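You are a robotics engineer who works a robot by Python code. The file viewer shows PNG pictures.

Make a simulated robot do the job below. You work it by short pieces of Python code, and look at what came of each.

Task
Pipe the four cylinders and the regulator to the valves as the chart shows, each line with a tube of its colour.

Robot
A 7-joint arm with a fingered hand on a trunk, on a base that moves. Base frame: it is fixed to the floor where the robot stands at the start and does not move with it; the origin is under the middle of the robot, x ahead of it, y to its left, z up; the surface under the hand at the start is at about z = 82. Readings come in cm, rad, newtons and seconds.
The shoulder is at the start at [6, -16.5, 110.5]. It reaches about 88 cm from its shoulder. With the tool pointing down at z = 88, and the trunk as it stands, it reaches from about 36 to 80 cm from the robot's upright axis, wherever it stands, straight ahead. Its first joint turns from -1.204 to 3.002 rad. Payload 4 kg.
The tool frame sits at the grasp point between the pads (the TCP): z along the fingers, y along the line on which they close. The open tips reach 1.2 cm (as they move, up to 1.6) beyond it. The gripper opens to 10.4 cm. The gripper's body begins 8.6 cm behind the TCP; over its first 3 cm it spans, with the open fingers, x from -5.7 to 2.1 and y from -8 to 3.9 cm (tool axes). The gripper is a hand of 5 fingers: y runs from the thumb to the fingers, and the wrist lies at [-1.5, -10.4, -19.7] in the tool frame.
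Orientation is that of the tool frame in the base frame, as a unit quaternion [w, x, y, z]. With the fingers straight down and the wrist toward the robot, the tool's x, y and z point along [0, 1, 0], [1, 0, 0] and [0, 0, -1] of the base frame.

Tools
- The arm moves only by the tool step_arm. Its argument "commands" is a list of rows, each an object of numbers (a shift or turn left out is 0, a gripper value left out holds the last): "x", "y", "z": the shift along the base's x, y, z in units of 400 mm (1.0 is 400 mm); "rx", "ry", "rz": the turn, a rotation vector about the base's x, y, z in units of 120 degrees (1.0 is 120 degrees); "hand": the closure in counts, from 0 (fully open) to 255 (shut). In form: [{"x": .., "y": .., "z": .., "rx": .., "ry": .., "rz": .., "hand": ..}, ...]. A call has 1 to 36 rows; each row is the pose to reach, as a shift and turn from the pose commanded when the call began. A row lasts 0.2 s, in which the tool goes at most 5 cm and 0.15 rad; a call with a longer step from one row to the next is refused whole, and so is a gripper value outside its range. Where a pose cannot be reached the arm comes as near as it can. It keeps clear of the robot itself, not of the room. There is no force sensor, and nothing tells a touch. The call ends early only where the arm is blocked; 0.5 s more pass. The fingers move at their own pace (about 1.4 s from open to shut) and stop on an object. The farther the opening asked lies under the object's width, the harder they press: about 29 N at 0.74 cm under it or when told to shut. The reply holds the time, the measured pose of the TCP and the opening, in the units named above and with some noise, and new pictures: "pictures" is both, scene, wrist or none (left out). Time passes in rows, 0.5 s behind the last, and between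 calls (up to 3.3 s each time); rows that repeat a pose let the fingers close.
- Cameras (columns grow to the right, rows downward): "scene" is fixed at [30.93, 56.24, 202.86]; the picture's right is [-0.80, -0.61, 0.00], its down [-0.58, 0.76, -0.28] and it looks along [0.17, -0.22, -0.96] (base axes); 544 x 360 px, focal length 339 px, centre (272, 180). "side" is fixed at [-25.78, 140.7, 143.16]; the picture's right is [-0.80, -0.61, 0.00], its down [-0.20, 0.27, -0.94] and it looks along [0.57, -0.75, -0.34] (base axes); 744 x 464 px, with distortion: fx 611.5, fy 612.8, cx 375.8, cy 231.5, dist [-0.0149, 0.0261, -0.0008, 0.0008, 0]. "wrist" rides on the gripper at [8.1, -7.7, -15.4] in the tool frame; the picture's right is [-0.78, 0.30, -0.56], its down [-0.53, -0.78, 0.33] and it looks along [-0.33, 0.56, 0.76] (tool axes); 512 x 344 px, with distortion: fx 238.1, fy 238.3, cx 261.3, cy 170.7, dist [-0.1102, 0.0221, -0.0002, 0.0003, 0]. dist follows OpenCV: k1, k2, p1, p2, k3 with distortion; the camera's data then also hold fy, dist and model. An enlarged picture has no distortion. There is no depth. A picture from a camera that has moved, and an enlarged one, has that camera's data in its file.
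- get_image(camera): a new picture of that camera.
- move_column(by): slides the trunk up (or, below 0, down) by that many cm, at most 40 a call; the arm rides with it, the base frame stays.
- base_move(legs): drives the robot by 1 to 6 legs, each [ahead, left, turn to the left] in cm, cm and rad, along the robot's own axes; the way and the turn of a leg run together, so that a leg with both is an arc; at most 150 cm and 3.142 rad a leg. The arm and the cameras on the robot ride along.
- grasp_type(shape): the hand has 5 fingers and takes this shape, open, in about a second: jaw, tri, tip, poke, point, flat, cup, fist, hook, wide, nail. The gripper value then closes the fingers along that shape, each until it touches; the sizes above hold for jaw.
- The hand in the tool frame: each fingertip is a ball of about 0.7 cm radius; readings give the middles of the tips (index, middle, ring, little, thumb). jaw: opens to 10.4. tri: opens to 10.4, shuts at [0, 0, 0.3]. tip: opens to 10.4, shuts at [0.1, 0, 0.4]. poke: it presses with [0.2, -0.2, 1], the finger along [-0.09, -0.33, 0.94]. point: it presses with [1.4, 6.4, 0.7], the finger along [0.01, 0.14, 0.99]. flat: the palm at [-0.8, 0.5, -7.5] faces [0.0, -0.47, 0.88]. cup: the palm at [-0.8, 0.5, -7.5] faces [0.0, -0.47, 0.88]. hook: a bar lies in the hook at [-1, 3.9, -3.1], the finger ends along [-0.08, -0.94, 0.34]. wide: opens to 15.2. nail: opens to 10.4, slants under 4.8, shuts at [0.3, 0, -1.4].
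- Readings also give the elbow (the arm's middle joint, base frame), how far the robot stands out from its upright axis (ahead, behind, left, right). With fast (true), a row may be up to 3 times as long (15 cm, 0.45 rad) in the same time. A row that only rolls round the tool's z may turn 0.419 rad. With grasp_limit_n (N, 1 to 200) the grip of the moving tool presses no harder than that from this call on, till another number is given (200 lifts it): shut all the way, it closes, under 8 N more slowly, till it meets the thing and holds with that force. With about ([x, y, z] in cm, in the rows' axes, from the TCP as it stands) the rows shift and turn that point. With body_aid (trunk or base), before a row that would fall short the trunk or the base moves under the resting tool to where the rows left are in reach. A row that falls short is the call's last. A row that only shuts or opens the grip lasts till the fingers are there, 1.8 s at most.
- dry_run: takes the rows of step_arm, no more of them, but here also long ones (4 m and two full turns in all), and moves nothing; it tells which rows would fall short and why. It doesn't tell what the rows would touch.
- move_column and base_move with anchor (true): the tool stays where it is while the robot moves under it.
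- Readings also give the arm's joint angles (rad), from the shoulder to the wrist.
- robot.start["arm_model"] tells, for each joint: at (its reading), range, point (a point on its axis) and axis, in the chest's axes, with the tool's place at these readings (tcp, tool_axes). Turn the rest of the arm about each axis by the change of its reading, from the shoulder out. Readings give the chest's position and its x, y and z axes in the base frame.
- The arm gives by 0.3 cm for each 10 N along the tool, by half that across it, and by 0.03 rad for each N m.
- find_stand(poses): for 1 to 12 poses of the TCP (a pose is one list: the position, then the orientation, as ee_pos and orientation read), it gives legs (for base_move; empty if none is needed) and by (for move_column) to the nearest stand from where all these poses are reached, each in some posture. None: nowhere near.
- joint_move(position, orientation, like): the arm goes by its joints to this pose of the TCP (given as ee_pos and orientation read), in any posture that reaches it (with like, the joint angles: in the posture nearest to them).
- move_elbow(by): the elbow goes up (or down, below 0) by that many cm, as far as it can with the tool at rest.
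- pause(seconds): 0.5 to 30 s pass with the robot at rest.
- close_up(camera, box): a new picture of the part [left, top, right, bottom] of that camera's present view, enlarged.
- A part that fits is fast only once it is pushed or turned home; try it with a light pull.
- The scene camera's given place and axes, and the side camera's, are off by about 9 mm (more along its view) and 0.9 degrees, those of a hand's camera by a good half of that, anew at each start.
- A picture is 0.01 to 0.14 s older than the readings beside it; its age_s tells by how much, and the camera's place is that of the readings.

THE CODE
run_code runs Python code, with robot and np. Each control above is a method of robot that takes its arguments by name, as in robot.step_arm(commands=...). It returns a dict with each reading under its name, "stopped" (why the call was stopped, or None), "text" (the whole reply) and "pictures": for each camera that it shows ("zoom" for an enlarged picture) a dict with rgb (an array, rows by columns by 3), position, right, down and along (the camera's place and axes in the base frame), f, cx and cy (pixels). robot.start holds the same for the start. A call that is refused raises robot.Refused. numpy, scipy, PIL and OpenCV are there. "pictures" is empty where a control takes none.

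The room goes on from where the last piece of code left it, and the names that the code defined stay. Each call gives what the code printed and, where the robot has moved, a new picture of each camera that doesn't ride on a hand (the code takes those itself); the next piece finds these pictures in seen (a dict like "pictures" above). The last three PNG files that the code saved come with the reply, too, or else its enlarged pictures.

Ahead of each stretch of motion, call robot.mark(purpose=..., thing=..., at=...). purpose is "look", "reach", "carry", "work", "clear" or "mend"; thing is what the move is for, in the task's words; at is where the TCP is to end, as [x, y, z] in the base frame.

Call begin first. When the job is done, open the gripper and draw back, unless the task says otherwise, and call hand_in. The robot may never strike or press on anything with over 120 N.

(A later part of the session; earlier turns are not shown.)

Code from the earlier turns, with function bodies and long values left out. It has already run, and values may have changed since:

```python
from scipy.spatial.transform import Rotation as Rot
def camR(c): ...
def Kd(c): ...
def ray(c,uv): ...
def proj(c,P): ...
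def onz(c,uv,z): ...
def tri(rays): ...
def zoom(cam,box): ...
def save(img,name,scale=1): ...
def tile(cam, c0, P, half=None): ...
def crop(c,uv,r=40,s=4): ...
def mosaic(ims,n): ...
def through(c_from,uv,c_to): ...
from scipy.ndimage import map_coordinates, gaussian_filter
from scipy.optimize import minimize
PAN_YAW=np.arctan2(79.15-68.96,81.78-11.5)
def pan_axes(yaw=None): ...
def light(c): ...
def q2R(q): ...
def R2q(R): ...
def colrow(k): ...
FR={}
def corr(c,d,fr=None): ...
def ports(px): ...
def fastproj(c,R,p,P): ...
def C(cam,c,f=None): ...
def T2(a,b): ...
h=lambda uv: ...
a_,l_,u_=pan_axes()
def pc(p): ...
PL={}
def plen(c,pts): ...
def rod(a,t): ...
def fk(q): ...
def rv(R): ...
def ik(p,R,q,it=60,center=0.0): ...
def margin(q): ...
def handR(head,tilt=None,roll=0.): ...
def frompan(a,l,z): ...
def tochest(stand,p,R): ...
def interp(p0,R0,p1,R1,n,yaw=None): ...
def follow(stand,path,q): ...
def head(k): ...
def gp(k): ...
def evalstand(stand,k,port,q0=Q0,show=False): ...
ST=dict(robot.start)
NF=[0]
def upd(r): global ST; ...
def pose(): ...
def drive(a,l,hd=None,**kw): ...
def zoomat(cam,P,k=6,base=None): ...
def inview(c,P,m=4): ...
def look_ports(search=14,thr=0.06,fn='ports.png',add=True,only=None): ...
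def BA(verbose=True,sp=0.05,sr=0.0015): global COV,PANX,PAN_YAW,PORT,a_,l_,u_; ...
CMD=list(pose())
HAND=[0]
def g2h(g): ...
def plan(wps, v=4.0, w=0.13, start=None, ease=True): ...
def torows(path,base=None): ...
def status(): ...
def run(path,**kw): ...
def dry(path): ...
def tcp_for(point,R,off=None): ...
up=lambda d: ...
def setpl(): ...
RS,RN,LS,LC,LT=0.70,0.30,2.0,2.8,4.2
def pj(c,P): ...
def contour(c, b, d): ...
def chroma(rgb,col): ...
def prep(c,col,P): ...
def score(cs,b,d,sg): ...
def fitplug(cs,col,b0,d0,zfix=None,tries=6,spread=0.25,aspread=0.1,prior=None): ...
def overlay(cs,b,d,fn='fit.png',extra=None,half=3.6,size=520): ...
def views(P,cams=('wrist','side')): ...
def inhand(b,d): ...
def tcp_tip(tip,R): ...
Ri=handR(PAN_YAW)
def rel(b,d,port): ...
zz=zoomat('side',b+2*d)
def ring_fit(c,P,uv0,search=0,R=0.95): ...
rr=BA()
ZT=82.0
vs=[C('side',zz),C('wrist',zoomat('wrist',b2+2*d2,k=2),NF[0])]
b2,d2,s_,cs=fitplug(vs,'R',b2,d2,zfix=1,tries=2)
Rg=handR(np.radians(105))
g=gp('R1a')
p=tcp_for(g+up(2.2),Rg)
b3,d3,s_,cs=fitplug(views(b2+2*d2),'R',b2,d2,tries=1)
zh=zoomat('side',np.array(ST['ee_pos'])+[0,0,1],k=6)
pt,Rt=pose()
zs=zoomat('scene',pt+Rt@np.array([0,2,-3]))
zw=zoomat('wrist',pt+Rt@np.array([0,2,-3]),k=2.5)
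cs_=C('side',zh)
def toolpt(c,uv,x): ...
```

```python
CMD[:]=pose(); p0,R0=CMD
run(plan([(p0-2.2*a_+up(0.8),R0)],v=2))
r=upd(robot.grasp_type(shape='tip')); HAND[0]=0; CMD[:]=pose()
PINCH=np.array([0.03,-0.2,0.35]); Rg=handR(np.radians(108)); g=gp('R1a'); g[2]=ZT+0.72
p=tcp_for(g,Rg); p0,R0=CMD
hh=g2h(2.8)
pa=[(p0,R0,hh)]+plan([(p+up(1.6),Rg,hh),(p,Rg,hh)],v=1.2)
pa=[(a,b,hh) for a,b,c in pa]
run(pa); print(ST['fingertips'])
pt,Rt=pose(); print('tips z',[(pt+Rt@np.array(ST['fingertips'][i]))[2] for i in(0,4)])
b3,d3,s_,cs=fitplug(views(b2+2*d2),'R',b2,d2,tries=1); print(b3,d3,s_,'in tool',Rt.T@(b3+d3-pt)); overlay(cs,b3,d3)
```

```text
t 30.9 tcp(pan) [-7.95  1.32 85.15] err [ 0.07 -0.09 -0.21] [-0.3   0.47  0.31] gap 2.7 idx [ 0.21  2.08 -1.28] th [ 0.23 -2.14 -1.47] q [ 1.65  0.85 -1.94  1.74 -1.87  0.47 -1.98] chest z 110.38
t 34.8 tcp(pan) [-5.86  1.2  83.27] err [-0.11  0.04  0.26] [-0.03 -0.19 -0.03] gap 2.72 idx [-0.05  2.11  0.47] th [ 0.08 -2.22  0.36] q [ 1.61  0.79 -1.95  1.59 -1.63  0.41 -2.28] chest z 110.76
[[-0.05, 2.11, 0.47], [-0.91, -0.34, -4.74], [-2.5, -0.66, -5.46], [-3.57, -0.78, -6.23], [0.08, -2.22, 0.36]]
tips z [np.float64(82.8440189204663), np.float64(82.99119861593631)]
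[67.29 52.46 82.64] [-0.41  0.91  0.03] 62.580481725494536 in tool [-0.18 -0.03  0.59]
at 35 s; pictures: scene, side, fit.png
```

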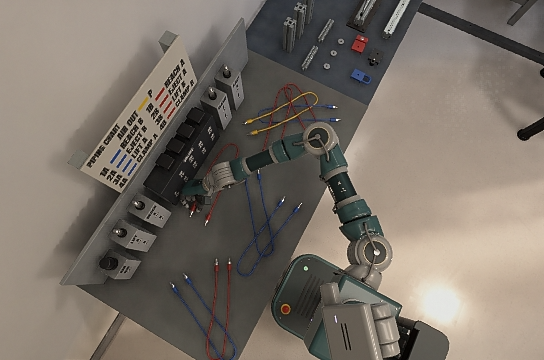

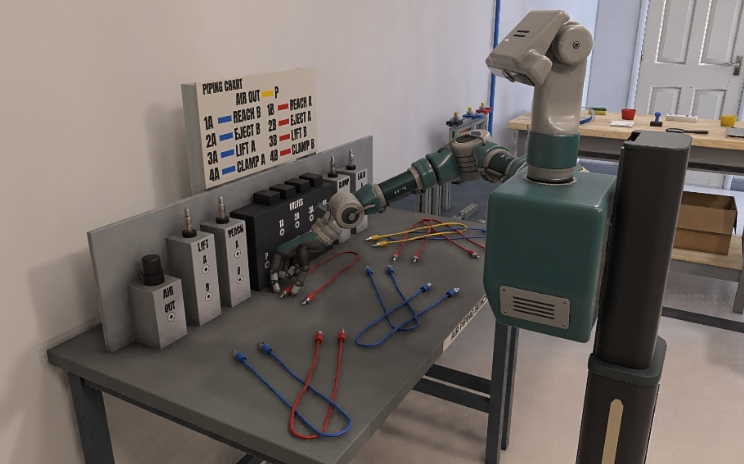

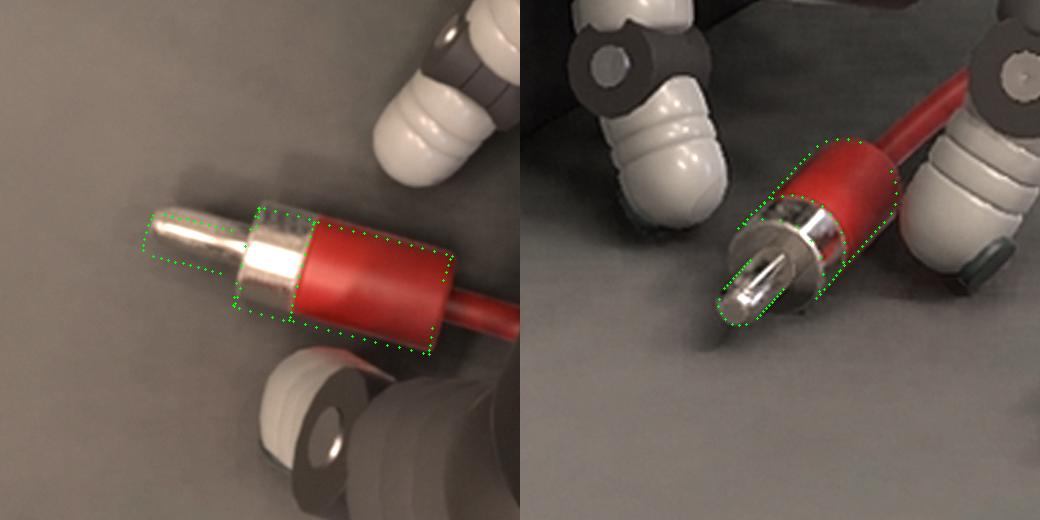

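```python
p0,R0=CMD; p1=p0-up(0.2)
run([(p1,R0,HAND[0]),(p1,R0,255),(p1,R0,255),(p1,R0,255),(p1,R0,255)],grasp_limit_n=6)
pt,Rt=pose(); print('tips z',[(pt+Rt@np.array(ST['fingertips'][i]))[2] for i in(0,4)])
b3,d3,s_,cs=fitplug(views(b2+2*d2),'R',b2,d2,tries=2); print(b3,d3,s_,'in tool',Rt.T@(b3+d3-pt)); overlay(cs,b3,d3)
print(ST['text'])
```

```text
t 36.3 tcp(pan) [-5.83  1.19 83.13] err [-0.08  0.04  0.32] [ 0.04 -0.    0.27] gap 1.01 idx [0.08 1.   0.38] th [ 0.18 -1.35  0.25] q [ 1.61  0.79 -1.95  1.58 -1.63  0.41 -2.29] chest z 110.74
tips z [np.float64(82.84140164033542), np.float64(83.00326711963935)]
[67.3  52.46 82.65] [-0.37  0.93  0.03] 55.92971138001736 in tool [-0.1  -0.01  0.47]
t: 36.3
ee_pos: [66.98, 53.25, 83.13]
orientation: [-0.21, 0.566, 0.783, 0.152]
finger_gap: 1.01
shape: tip
fingertips: [[0.08, 1.0, 0.38], [-0.88, -0.43, -4.98], [-2.45, -0.7, -5.84], [-3.66, -0.86, -6.41], [0.18, -1.35, 0.25]]
joint angles: [1.606, 0.785, -1.951, 1.585, -1.627, 0.407, -2.285]
elbow: [40.74, 16.91, 110.5]
joints allow a turn about the tool's z of: [2.618, 0.0]
trunk travel left (down, up): [-60.0, 31.0]
robot x, y, heading: [4.27, 50.89, 0.145]
stands out: [67.7, 24.0, 24.0, 47.2]
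chest position: [4.42, 50.54, 110.74]
chest axes: [[0.9889, 0.1485, -0.002], [-0.1485, 0.9889, 0.0027], [0.0024, -0.0024, 1.0]]
at 36 s; pictures: scene, side, fit.png
```

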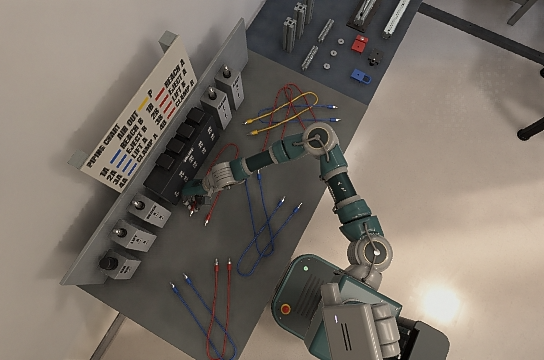

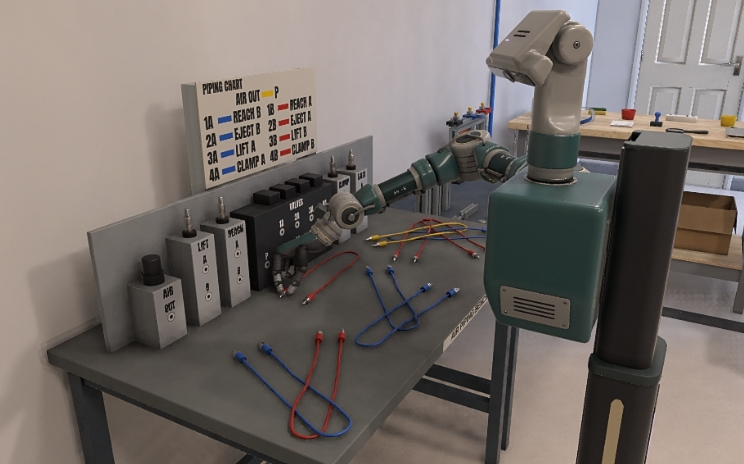

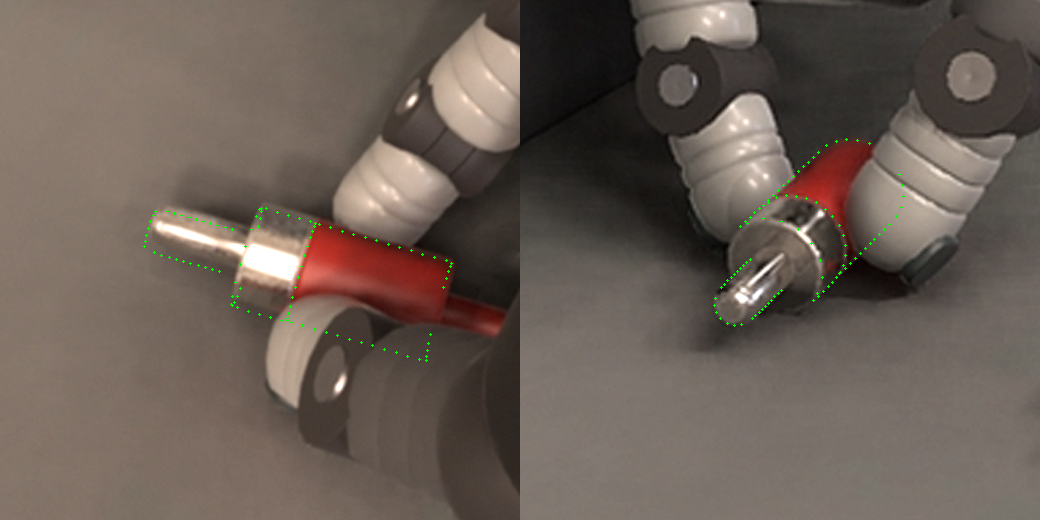

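```python
p0,R0=CMD
run([(p0+up(z),R0,255) for z in (0.6,1.4,2.2,3.0)])
pt,Rt=pose(); d=d3; b=pt+Rt@np.array([-0.1,-0.1,0.47])-d
b4,d4,s_,cs=fitplug(views(b+2*d),'R',b,d,tries=4); print(b4,d4,s_,'in tool',Rt.T@(b4+d4-pt),Rt.T@d4); overlay(cs,b4,d4,half=5)
```

```text
t 37.6 tcp(pan) [-5.8   1.31 86.09] err [-0.07  0.16  0.28] [-0.09 -0.18  0.24] gap 0.74 idx [0.07 1.02 0.4 ] th [ 0.08 -1.36  0.3 ] q [ 1.65  0.8  -1.93  1.61 -1.6   0.46 -2.29] chest z 110.7
[67.57 52.41 85.34] [-0.43  0.9   0.07] 45.72769119088824 in tool [-0.43  0.13  0.54] [ 0.89 -0.12  0.44]
at 38 s; pictures: scene, side, fit.png
```

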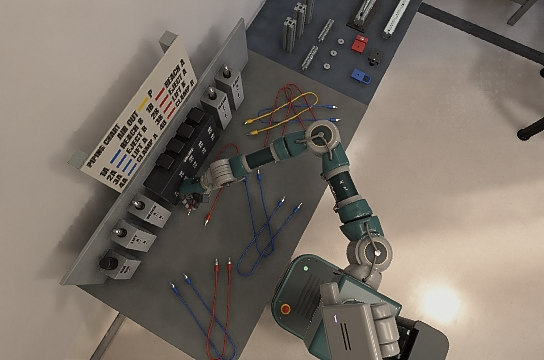

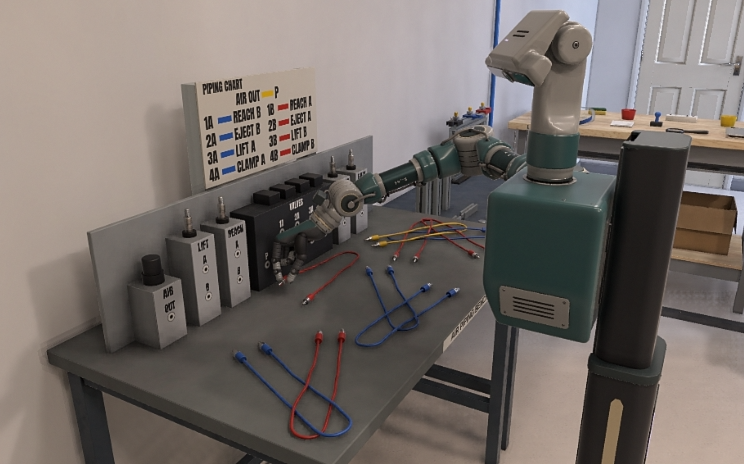

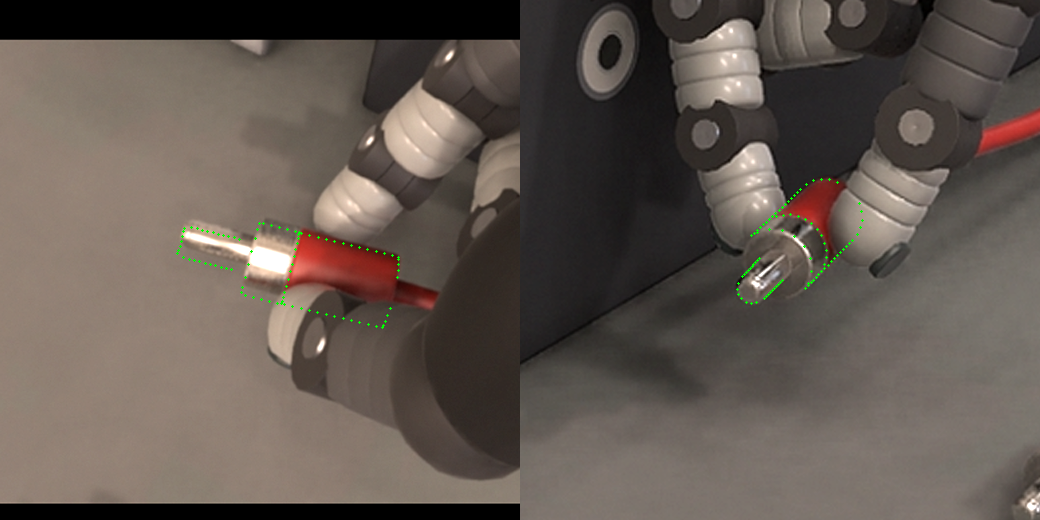

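```python
CMD[:]=pose()
HD=np.array([0.875,-0.03,0.48]); HD/=np.linalg.norm(HD); HB=np.array([-0.25,-0.1,0.5])-HD
robot.mark(purpose='carry',thing='red tube to valve port 1B',at=[float(v) for v in tcp_tip(PORT['1B']+1.4*a_,Ri)])
Ri=handR(PAN_YAW)
pa=plan([(frompan(-7.0,-2.5,87.6),handR(np.radians(55))),(tcp_tip(PORT['1B']-1.2*a_,Ri),Ri)],v=3)
run(pa)
c0=look_ports(thr=0.13,fn=None); rr=BA(False); print(FR.get(NF[0]))
pt,Rt=pose(); b,d=pt+Rt@HB,Rt@HD
b3,d3,s_,cs=fitplug(views(b+3*d),'R',b,d,tries=4); overlay(cs,b3,d3,extra=[PORT['1B']])
print(s_,rel(b3,d3,'1B'),inhand(b3+d3,d3))
```

```text
t 41.9 tcp(pan) [-4.3  -6.22 87.85] err [ 0.14 -0.   -0.15] [ 0.31 -0.08 -0.1 ] gap 0.73 idx [0.07 1.02 0.4 ] th [ 0.08 -1.36  0.3 ] q [ 1.59  0.5  -1.76  1.61 -2.26  1.81 -0.29] chest z 109.88
ports seen: P(6.2,-1.1) 1A(8.3,-1.2) 2A(7.1,-1.2) 1B(5.8,-1.0) 2B(6.1,-1.0)
BA cost 18.8 n 79 panel [72.85 52.92] 8.27 87.51 +- [0.05 0.04 0.   0.08]
[ 0.08  0.05 -0.03  0.    0.    0.  ]
54.495941441252626 tip a,l,u [-1.11  0.15  0.01]  yaw 4.1 pitch 4.0 (array([-0.33, -0.16,  0.44]), array([ 0.89, -0.07,  0.44]))
at 42 s; pictures: scene, side, fit.png
```

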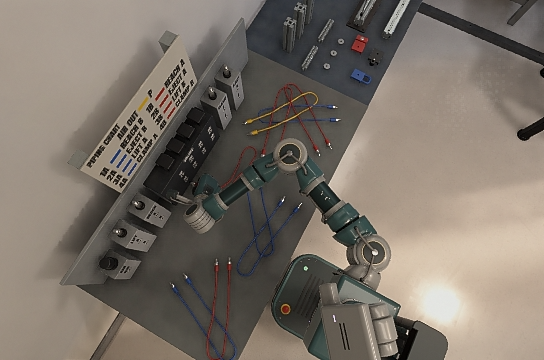

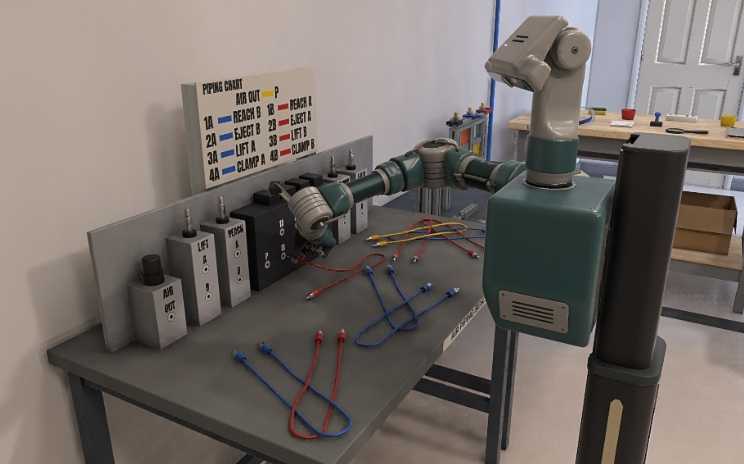

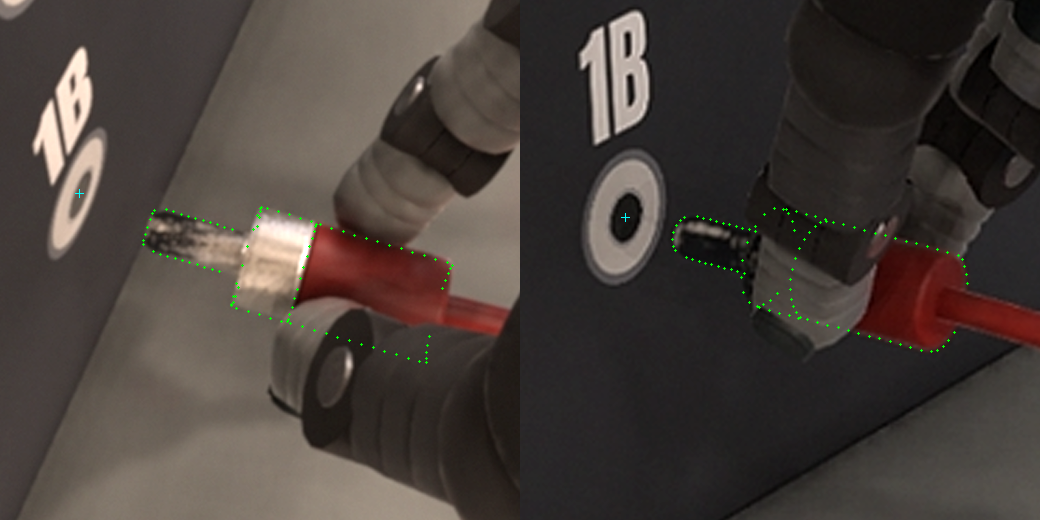

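```python
def align_pose(b,d,port,depth):
    # commanded pose that puts the plug's tip at this depth on the port's axis
    ax=np.cross(d,a_); dR=Rot.from_rotvec(ax/np.linalg.norm(ax)*np.arcsin(np.linalg.norm(ax))).as_matrix()
    tip=b+LT*d; pt,Rt=pose()
    return CMD[0]+(PORT[port]+depth*a_+dR@(pt-tip))-pt, dR@CMD[1]
def measure(port,col,b,d,tries=2,ports_=True,fn='fit.png'):
    if ports_:
        look_ports(thr=0.13,fn=None); BA(False)
    b,d,s_,cs=fitplug(views(b+3*d),col,b,d,tries=tries,spread=0.15,aspread=0.06); overlay(cs,b,d,fn,extra=[PORT[port]])
    print('score %.0f'%s_,rel(b,d,port),'in hand',*inhand(b+d,d)); return b,d
HB,HD=inhand(b3,d3)
p,R=align_pose(b3,d3,'1B',-0.2)
run(plan([(p,R)],v=0.6))
pt,Rt=pose(); b3,d3=measure('1B','R',pt+Rt@HB,Rt@HD)
```

```text
t 42.9 tcp(pan) [-3.2  -6.26 88.09] err [ 0.26 -0.07 -0.12] [ 0.27 -0.09 -0.13] gap 0.73 idx [0.07 1.02 0.4 ] th [ 0.08 -1.36  0.3 ] q [ 1.59  0.44 -1.74  1.48 -2.19  1.84 -0.35] chest z 109.88
ports seen: 
BA cost 18.8 n 79 panel [72.85 52.92] 8.27 87.51 +- [0.05 0.04 0.   0.08]
score 53 tip a,l,u [-0.06  0.12  0.12]  yaw 0.4 pitch 0.1 in hand [-0.28 -0.34  0.38] [ 0.9  -0.08  0.44]
at 43 s; pictures: scene, side, fit.png
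```

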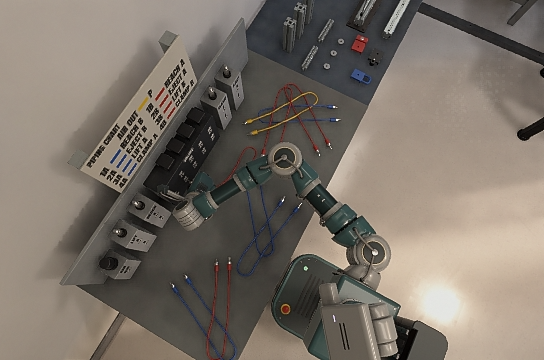

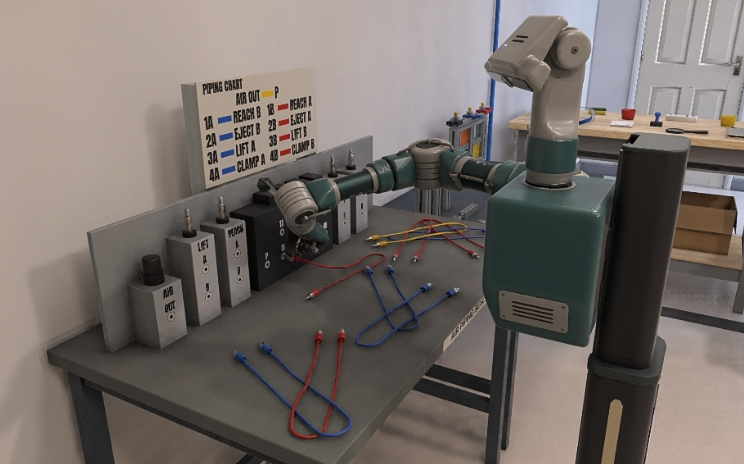

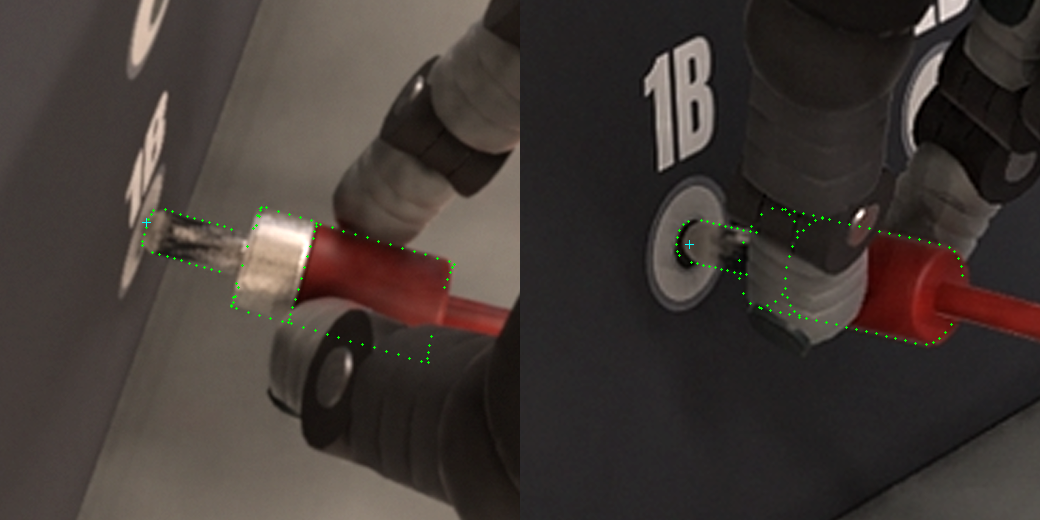

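```python
robot.mark(purpose='work',thing='push red plug home in 1B',at=[float(v) for v in pose()[0]+1.5*a_])
p0,R0=CMD; ptA,RtA=pose()
run([(p0+a_*s-up(0.03),R0,255) for s in (0.3,0.7,1.1,1.45,1.7)])
b3,d3=measure('1B','R',b3+1.4*a_-0.1*l_-up(0.1),d3,ports_=False)
```

```text
t 44.3 tcp(pan) [-1.75 -6.11 88.22] err [-0.    0.05  0.04] [ 0.14 -0.1  -0.04] gap 0.65 idx [0.15 0.77 0.43] th [ 0.11 -0.99  0.32] q [ 1.59  0.41 -1.74  1.4  -2.2   1.81 -0.39] chest z 109.99
score 22 tip a,l,u [ 1.22  0.27 -0.07]  yaw -4.5 pitch 1.4 in hand [-0.62 -0.61  0.66] [0.91 0.01 0.42]
at 44 s; pictures: scene, side, fit.png
```

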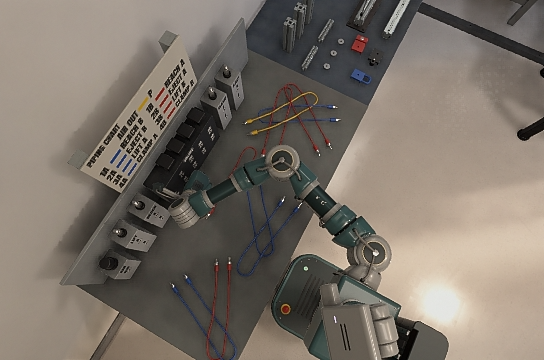

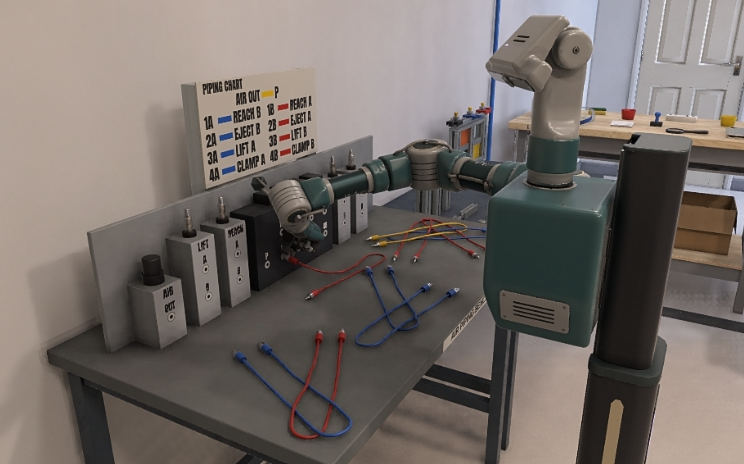

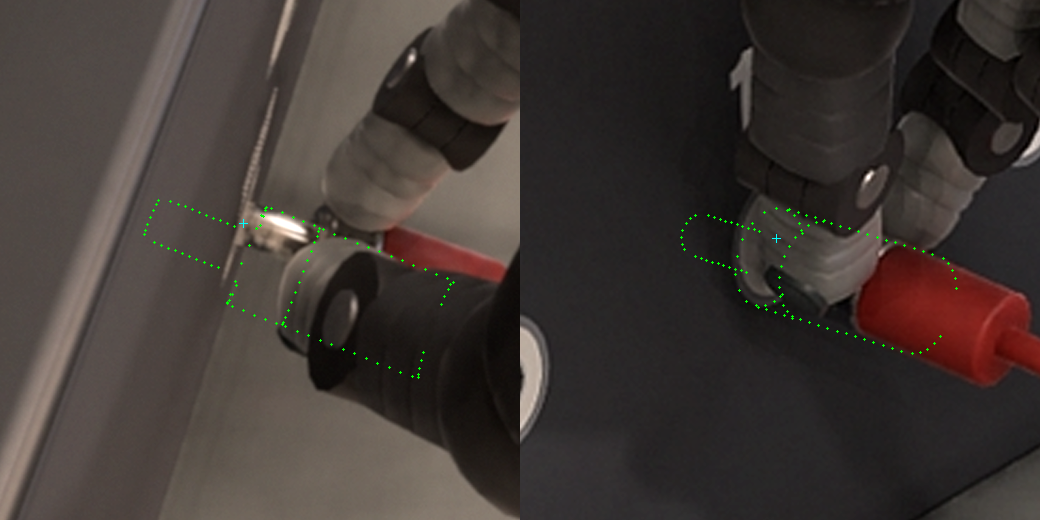

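```python
pt,Rt=pose(); print(pc(ptA),pc(pt))
zw=zoomat('wrist',PORT['1B']-1.0*a_,k=5); save(np.clip(zw['rgb']*1.6,0,255),'a.png',2)
zs=zoomat('scene',PORT['1B']-1.0*a_); save(np.clip(zs['rgb']*1.6,0,255),'b.png',2)
b=PORT['1B']-4.25*a_-up(0.35); d=PORT['1B']-b; d/=np.linalg.norm(d)
b3,d3=measure('1B','R',b,d,ports_=False,tries=5)
print(proj(C('wrist',zw),PORT['1B'])*2)
```

```text
[-3.2  -6.26 88.09] [-1.75 -6.11 88.22]
score 52 tip a,l,u [0.05 0.05 0.14]  yaw -4.3 pitch 10.1 in hand [-1.73 -0.29  0.41] [0.96 0.   0.28]
[397.97 303.91]
at 44 s; pictures: a.png, b.png, fit.png
```

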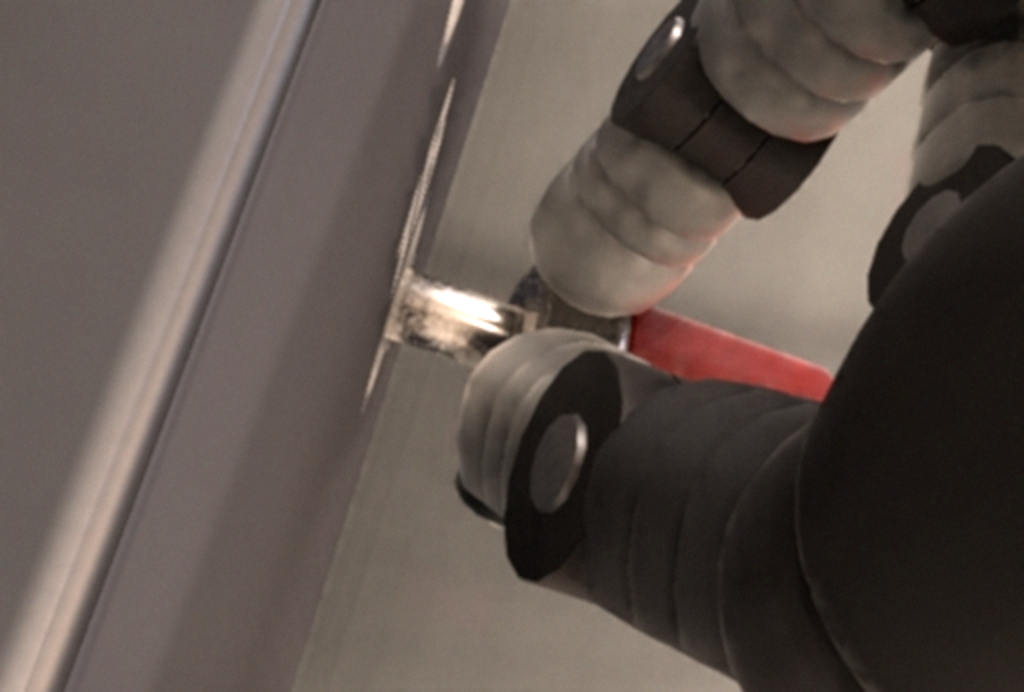

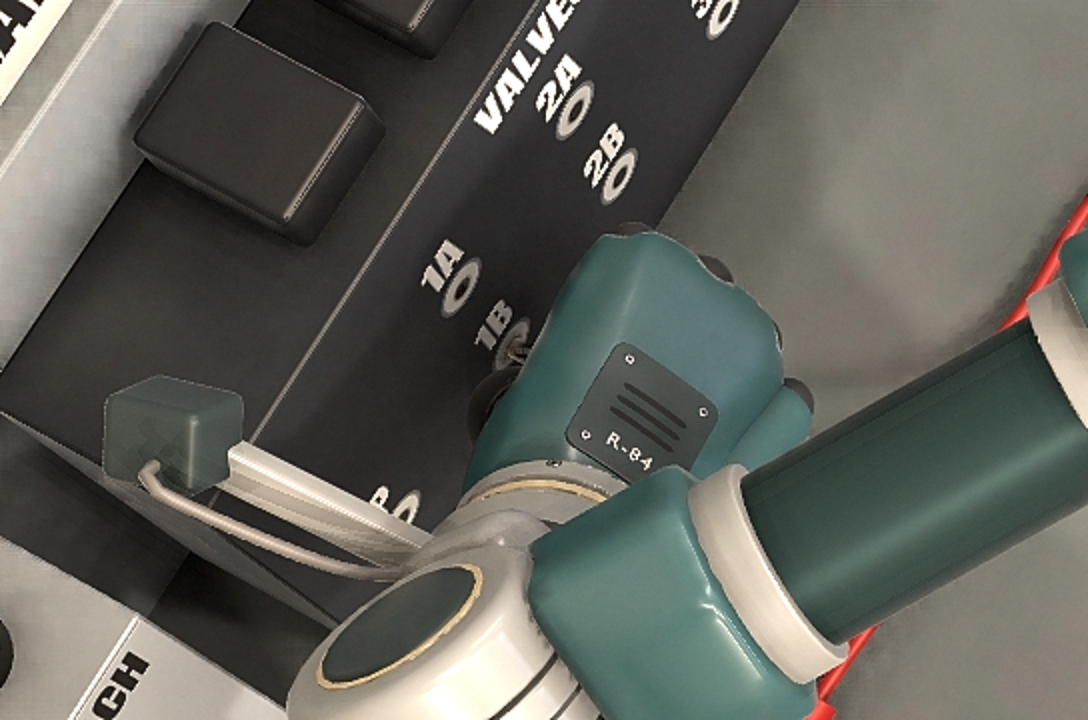

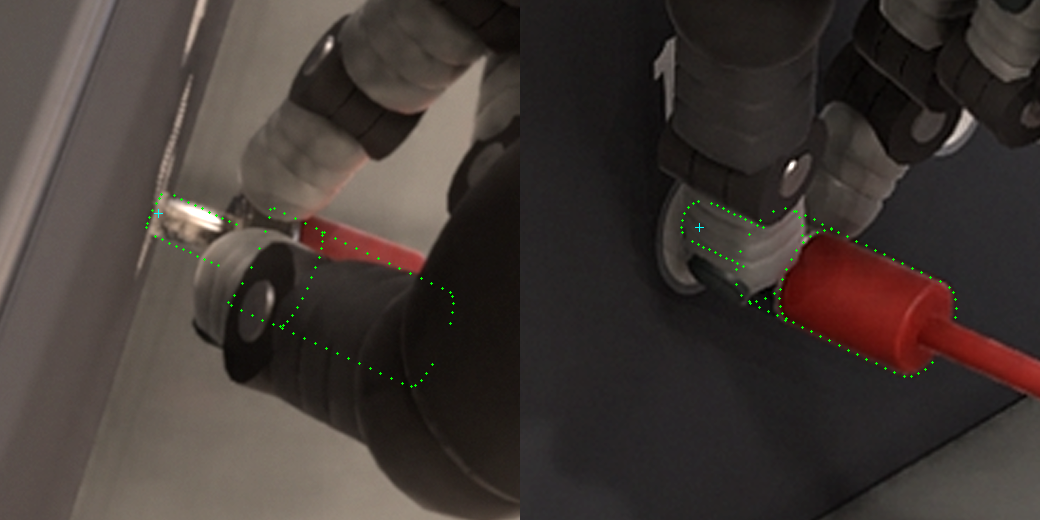

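```python
robot.mark(purpose='mend',thing='red plug at 1B (fingers slid over the collar)',at=[float(v) for v in pose()[0]-0.8*a_])
p0,R0=CMD
run([(p0,R0,g2h(2.2)),(p0,R0,g2h(2.2))])
zs=zoomat('side',PORT['1B']-3*a_-up(1),k=5); save(np.clip(zs['rgb']*1.5,0,255),'a.png',1.3)
zw=zoomat('wrist',PORT['1B']-1.0*a_,k=3); save(np.clip(zw['rgb']*1.6,0,255),'b.png',2)
```

```text
t 45.9 tcp(pan) [-1.64 -6.08 88.14] err [ 0.1   0.09 -0.04] [ 0.14 -0.21 -0.04] gap 2.41 idx [-0.08  1.81  0.42] th [-0.04 -1.9   0.33] q [ 1.59  0.41 -1.74  1.4  -2.2   1.81 -0.38] chest z 109.97
at 46 s; pictures: scene, side, a.png, b.png
```

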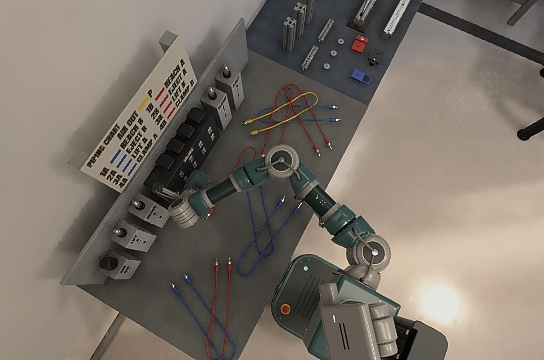

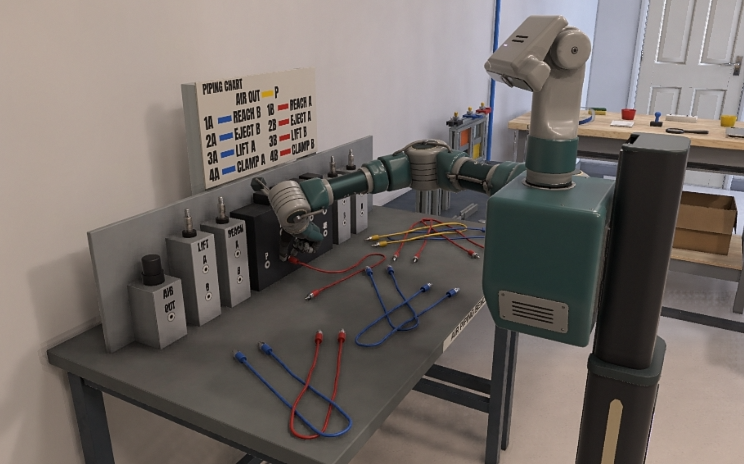

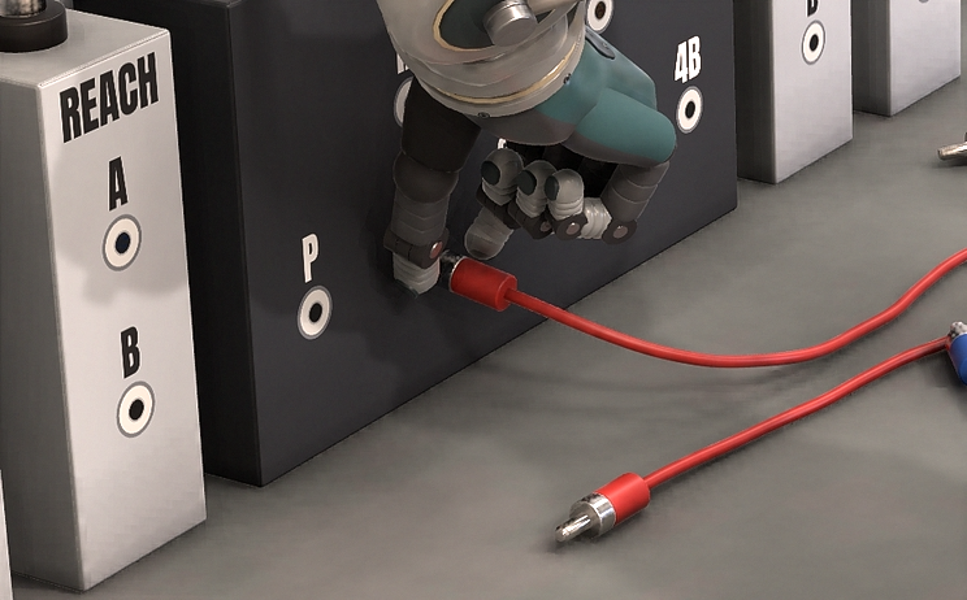

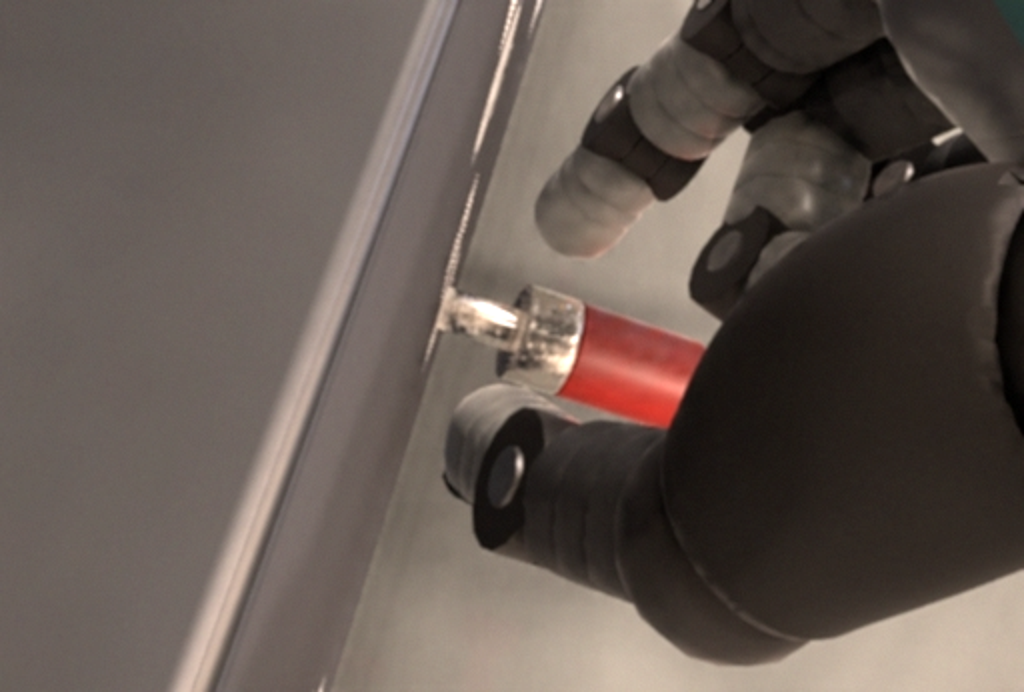

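```python
b3,d3=measure('1B','R',b3+0.2*a_,d3,ports_=False,tries=6)
pt,Rt=pose(); ft=np.array(ST['fingertips']); print([pc(pt+Rt@ft[i]) for i in (0,4)], pc(b3),pc(b3+d3))
```

```text
score 73 tip a,l,u [ 0.39 -0.06 -0.01]  yaw 3.5 pitch 11.4 in hand [-1.53  0.25  0.66] [ 0.96 -0.13  0.25]
[array([-1.66, -7.89, 87.73]), array([-1.39, -4.19, 87.83])] [-3.72 -6.32 86.67] [-2.74 -6.26 86.87]
at 46 s; pictures: fit.png
```

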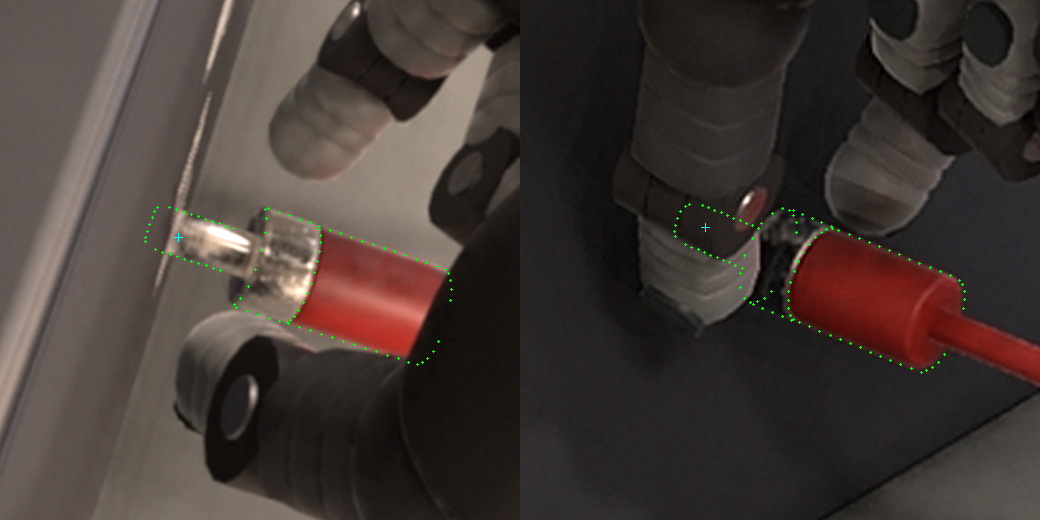

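```python
CMD[:]=pose(); p0,R0=CMD; PINCH=np.array([0.08,-0.12,0.35])
g=b3+0.7*d3-up(0.08); p=tcp_for(g,R0)
run(plan([(p,R0)],v=0.8)+[(p,R0,255)]*4,grasp_limit_n=12)
pt,Rt=pose(); ft=np.array(ST['fingertips']); print([pc(pt+Rt@ft[i]) for i in (0,4)])
b4,d4=measure('1B','R',b3,d3,ports_=False,tries=3,fn='a.png')
```

```text
t 48.8 tcp(pan) [-3.14 -6.55 87.  ] err [ 0.14 -0.15 -0.01] [0. 0. 0.] gap 0.81 idx [0.3  0.88 0.39] th [ 0.   -1.2   0.27] q [ 1.57  0.44 -1.75  1.47 -2.2   1.82 -0.34] chest z 109.97
[array([-2.77, -7.46, 86.78]), array([-2.94, -5.36, 86.76])]
score 40 tip a,l,u [0.24 0.1  0.33]  yaw 11.1 pitch 8.8 in hand [ 0.41 -0.06 -0.2 ] [ 0.92 -0.26  0.28]
at 49 s; pictures: scene, side, a.png
```

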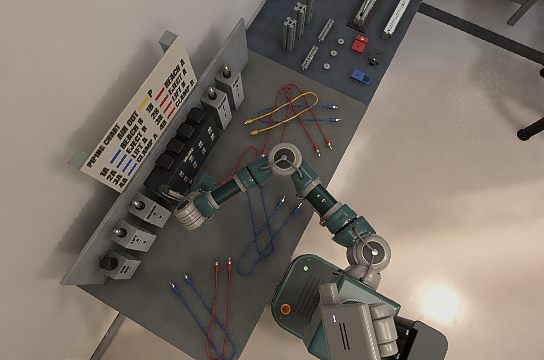

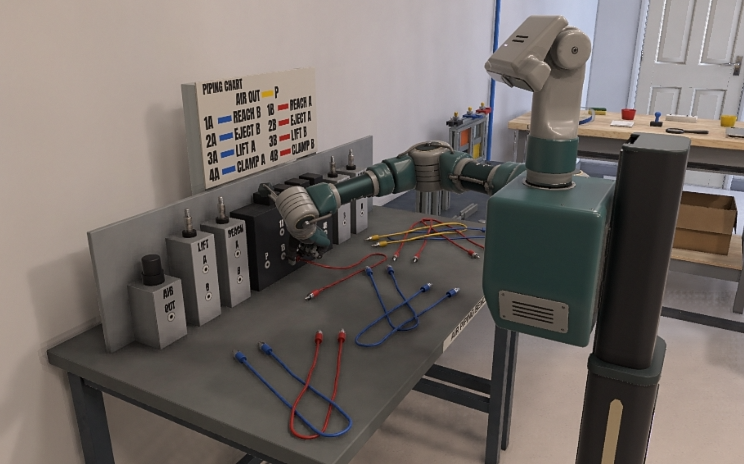

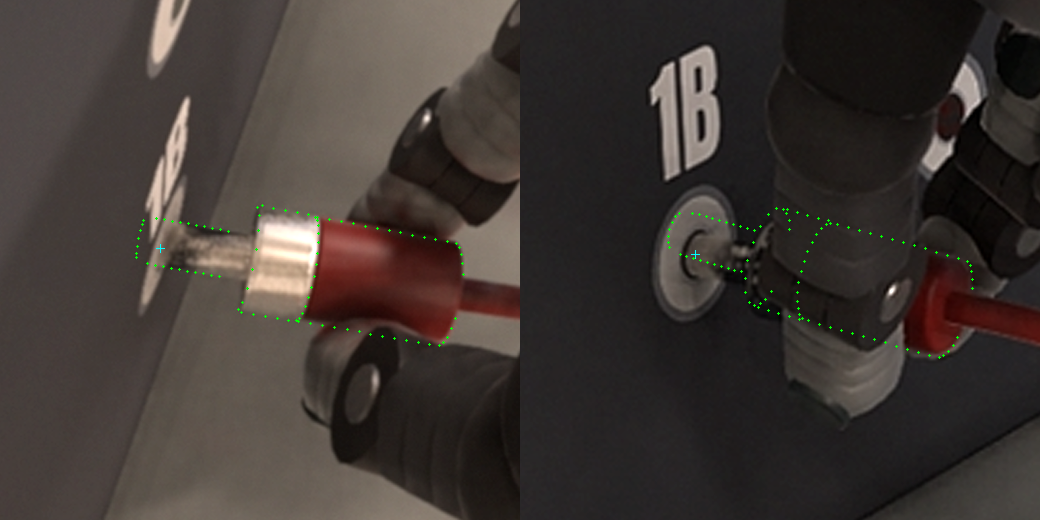

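```python
def score(cs,b,d,sg):
    tot=0
    for c in cs:
        uv,n,K,P=contour(c,b,d,True); vis=((P-PORT['P'])@a_<-0.05)
        for k in(0,1):
            m=(K==k)&vis
            if not m.any(): continue
            gx,gy=[map_coordinates(x,[uv[m,1],uv[m,0]],order=1) for x in c['G'][sg][k]]
            gn=np.abs(gx*n[m,0]+gy*n[m,1]); gt=np.abs(-gx*n[m,1]+gy*n[m,0])
            tot+=np.tanh(np.maximum(gn-0.5*gt,0)/(0.7,0.35)[k]).sum()*(1.0,0.8)[k]
    return tot
_c0=contour
def contour(c,b,d,pts=False):
    o=c['position']-(b+d*2.2); e1=o-d*(o@d); D=np.linalg.norm(e1); e1=e1/D; e2=np.cross(d,e1); front=o@d>0
    P=[];T=[];K=[]
    def line(r,s0,s1,n,k):
        for sg in(1,-1):
            nn=e1*r/D+sg*e2*np.sqrt(1-(r/D)**2); s=np.linspace(s0,s1,n)[:,None]
            P.append(b+d*s+nn*r);T.append(np.tile(d,(n,1)));K.append(np.full(n,k))
    def arc(r,s,a0,a1,n,k):
        t=np.radians(np.linspace(a0,a1,n))[:,None]
        P.append(b+d*s+r*(e1*np.cos(t)+e2*np.sin(t)));T.append(-e1*np.sin(t)+e2*np.cos(t));K.append(np.full(n,k))
    line(RS,0.1,LS-.05,12,0); line(RS+.01,LS+.08,LC-.08,5,1); line(RN,LC+.3,LT-.15,10,1)
    arc(RS,LS,-80,80,14,0); arc(RS,LC,-75,75,8,1)
    if front: arc(RS,0,-80,-25,5,0); arc(RS,0,25,80,5,0); arc(RN-.04,LT,110,250,7,1)
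    else: arc(RS,0,100,150,5,0); arc(RS,0,210,260,5,0); arc(RN-.04,LT,-70,70,7,1)
    P=np.vstack(P);T=np.vstack(T);K=np.concatenate(K); uv=pj(c,P); t=pj(c,P+0.02*T)-uv; t/=np.linalg.norm(t,axis=1)[:,None]+1e-9
    return (uv,np.c_[-t[:,1],t[:,0]],K,P) if pts else (uv,np.c_[-t[:,1],t[:,0]],K)
def inport(port,col,depth,yaw=0,pitch=0,tries=5,fn='fit.png',cams=('wrist','side')):
    d=rod(u_,np.radians(yaw))@(a_*np.cos(np.radians(pitch))+u_*np.sin(np.radians(pitch))); b=PORT[port]+d*(depth-LT)
    def prior(b,d):
        x=b+d*((PORT[port]-b)@a_/(d@a_))-PORT[port]; return (np.linalg.norm(x)/0.06)**2
    b,d,s_,cs=fitplug(views(b+2.2*d,cams),col,b,d,tries=tries,spread=0.15,aspread=0.06,prior=prior); overlay(cs,b,d,fn,extra=[PORT[port]])
    print('score %.0f'%s_,rel(b,d,port),'in hand',*inhand(b+d,d)); return b,d
b4,d4=inport('1B','R',0.3,8,4,tries=8)
```

```text
score 32 tip a,l,u [0.24 0.09 0.04]  yaw 10.9 pitch 4.3 in hand [ 0.36 -0.06 -0.17] [ 0.9  -0.26  0.36]
at 49 s; pictures: fit.png
```

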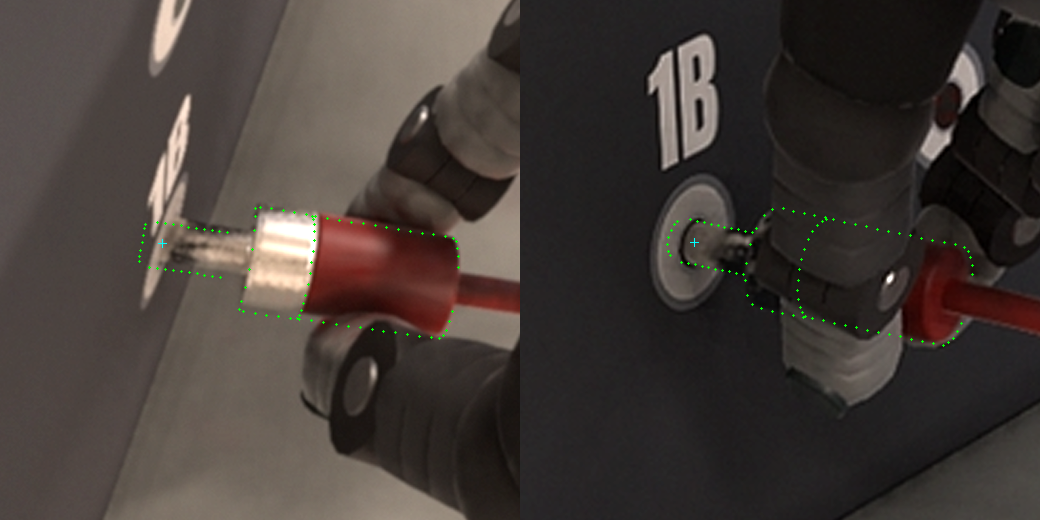

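```python
p0,R0=CMD
run([(p0+0.3*l_+up(0.1)+0.05*a_,R0,255),(p0+0.55*l_+up(0.22)+0.15*a_,R0,255)])
b4,d4=inport('1B','R',0.35,1,1,tries=6)
```

```text
t 49.6 tcp(pan) [-3.17 -6.1  87.02] err [-0.01 -0.28 -0.21] [-0.    0.14 -0.  ] gap 0.8 idx [0.3  0.88 0.39] th [ 0.1  -1.13  0.18] q [ 1.57  0.43 -1.74  1.46 -2.2   1.83 -0.34] chest z 110.02
score 30 tip a,l,u [ 0.32 -0.04  0.06]  yaw 3.4 pitch 3.2 in hand [ 0.44  0.11 -0.2 ] [ 0.91 -0.13  0.39]
at 50 s; pictures: scene, side, fit.png
```

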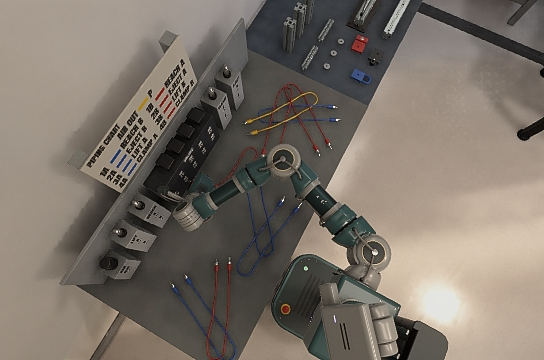

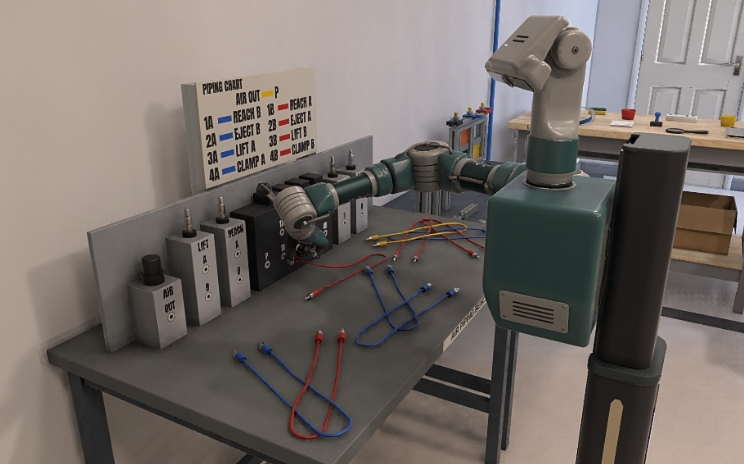

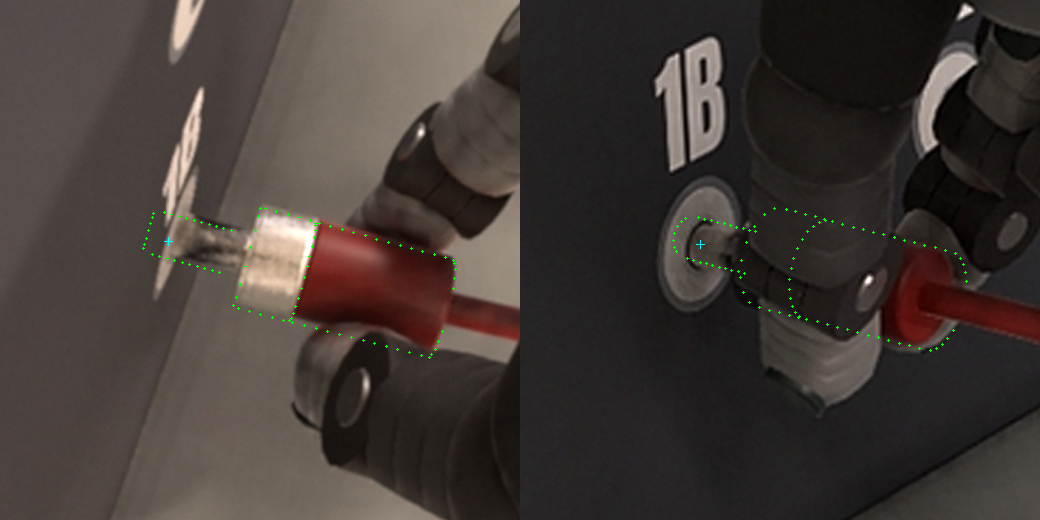

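```python
robot.mark(purpose='work',thing='push red plug home in 1B',at=[float(v) for v in pose()[0]+1.2*a_])
p0,R0=CMD
run([(p0+0.1*l_+up(0.1)+s*a_,R0,255) for s in (0.15,0.45,0.75)])
b4,d4=inport('1B','R',0.8,1,1,tries=8)
```

```text
t 50.6 tcp(pan) [-2.51 -6.08 87.22] err [-0.09 -0.37 -0.11] [-0.02  0.47 -0.  ] gap 0.77 idx [0.3  0.88 0.39] th [ 0.01 -1.06  0.25] q [ 1.58  0.41 -1.74  1.42 -2.2   1.82 -0.36] chest z 109.99
score 25 tip a,l,u [ 0.7  -0.02  0.05]  yaw 3.2 pitch -0.5 in hand [ 0.18  0.13 -0.32] [ 0.89 -0.13  0.44]
at 51 s; pictures: scene, side, fit.png
```

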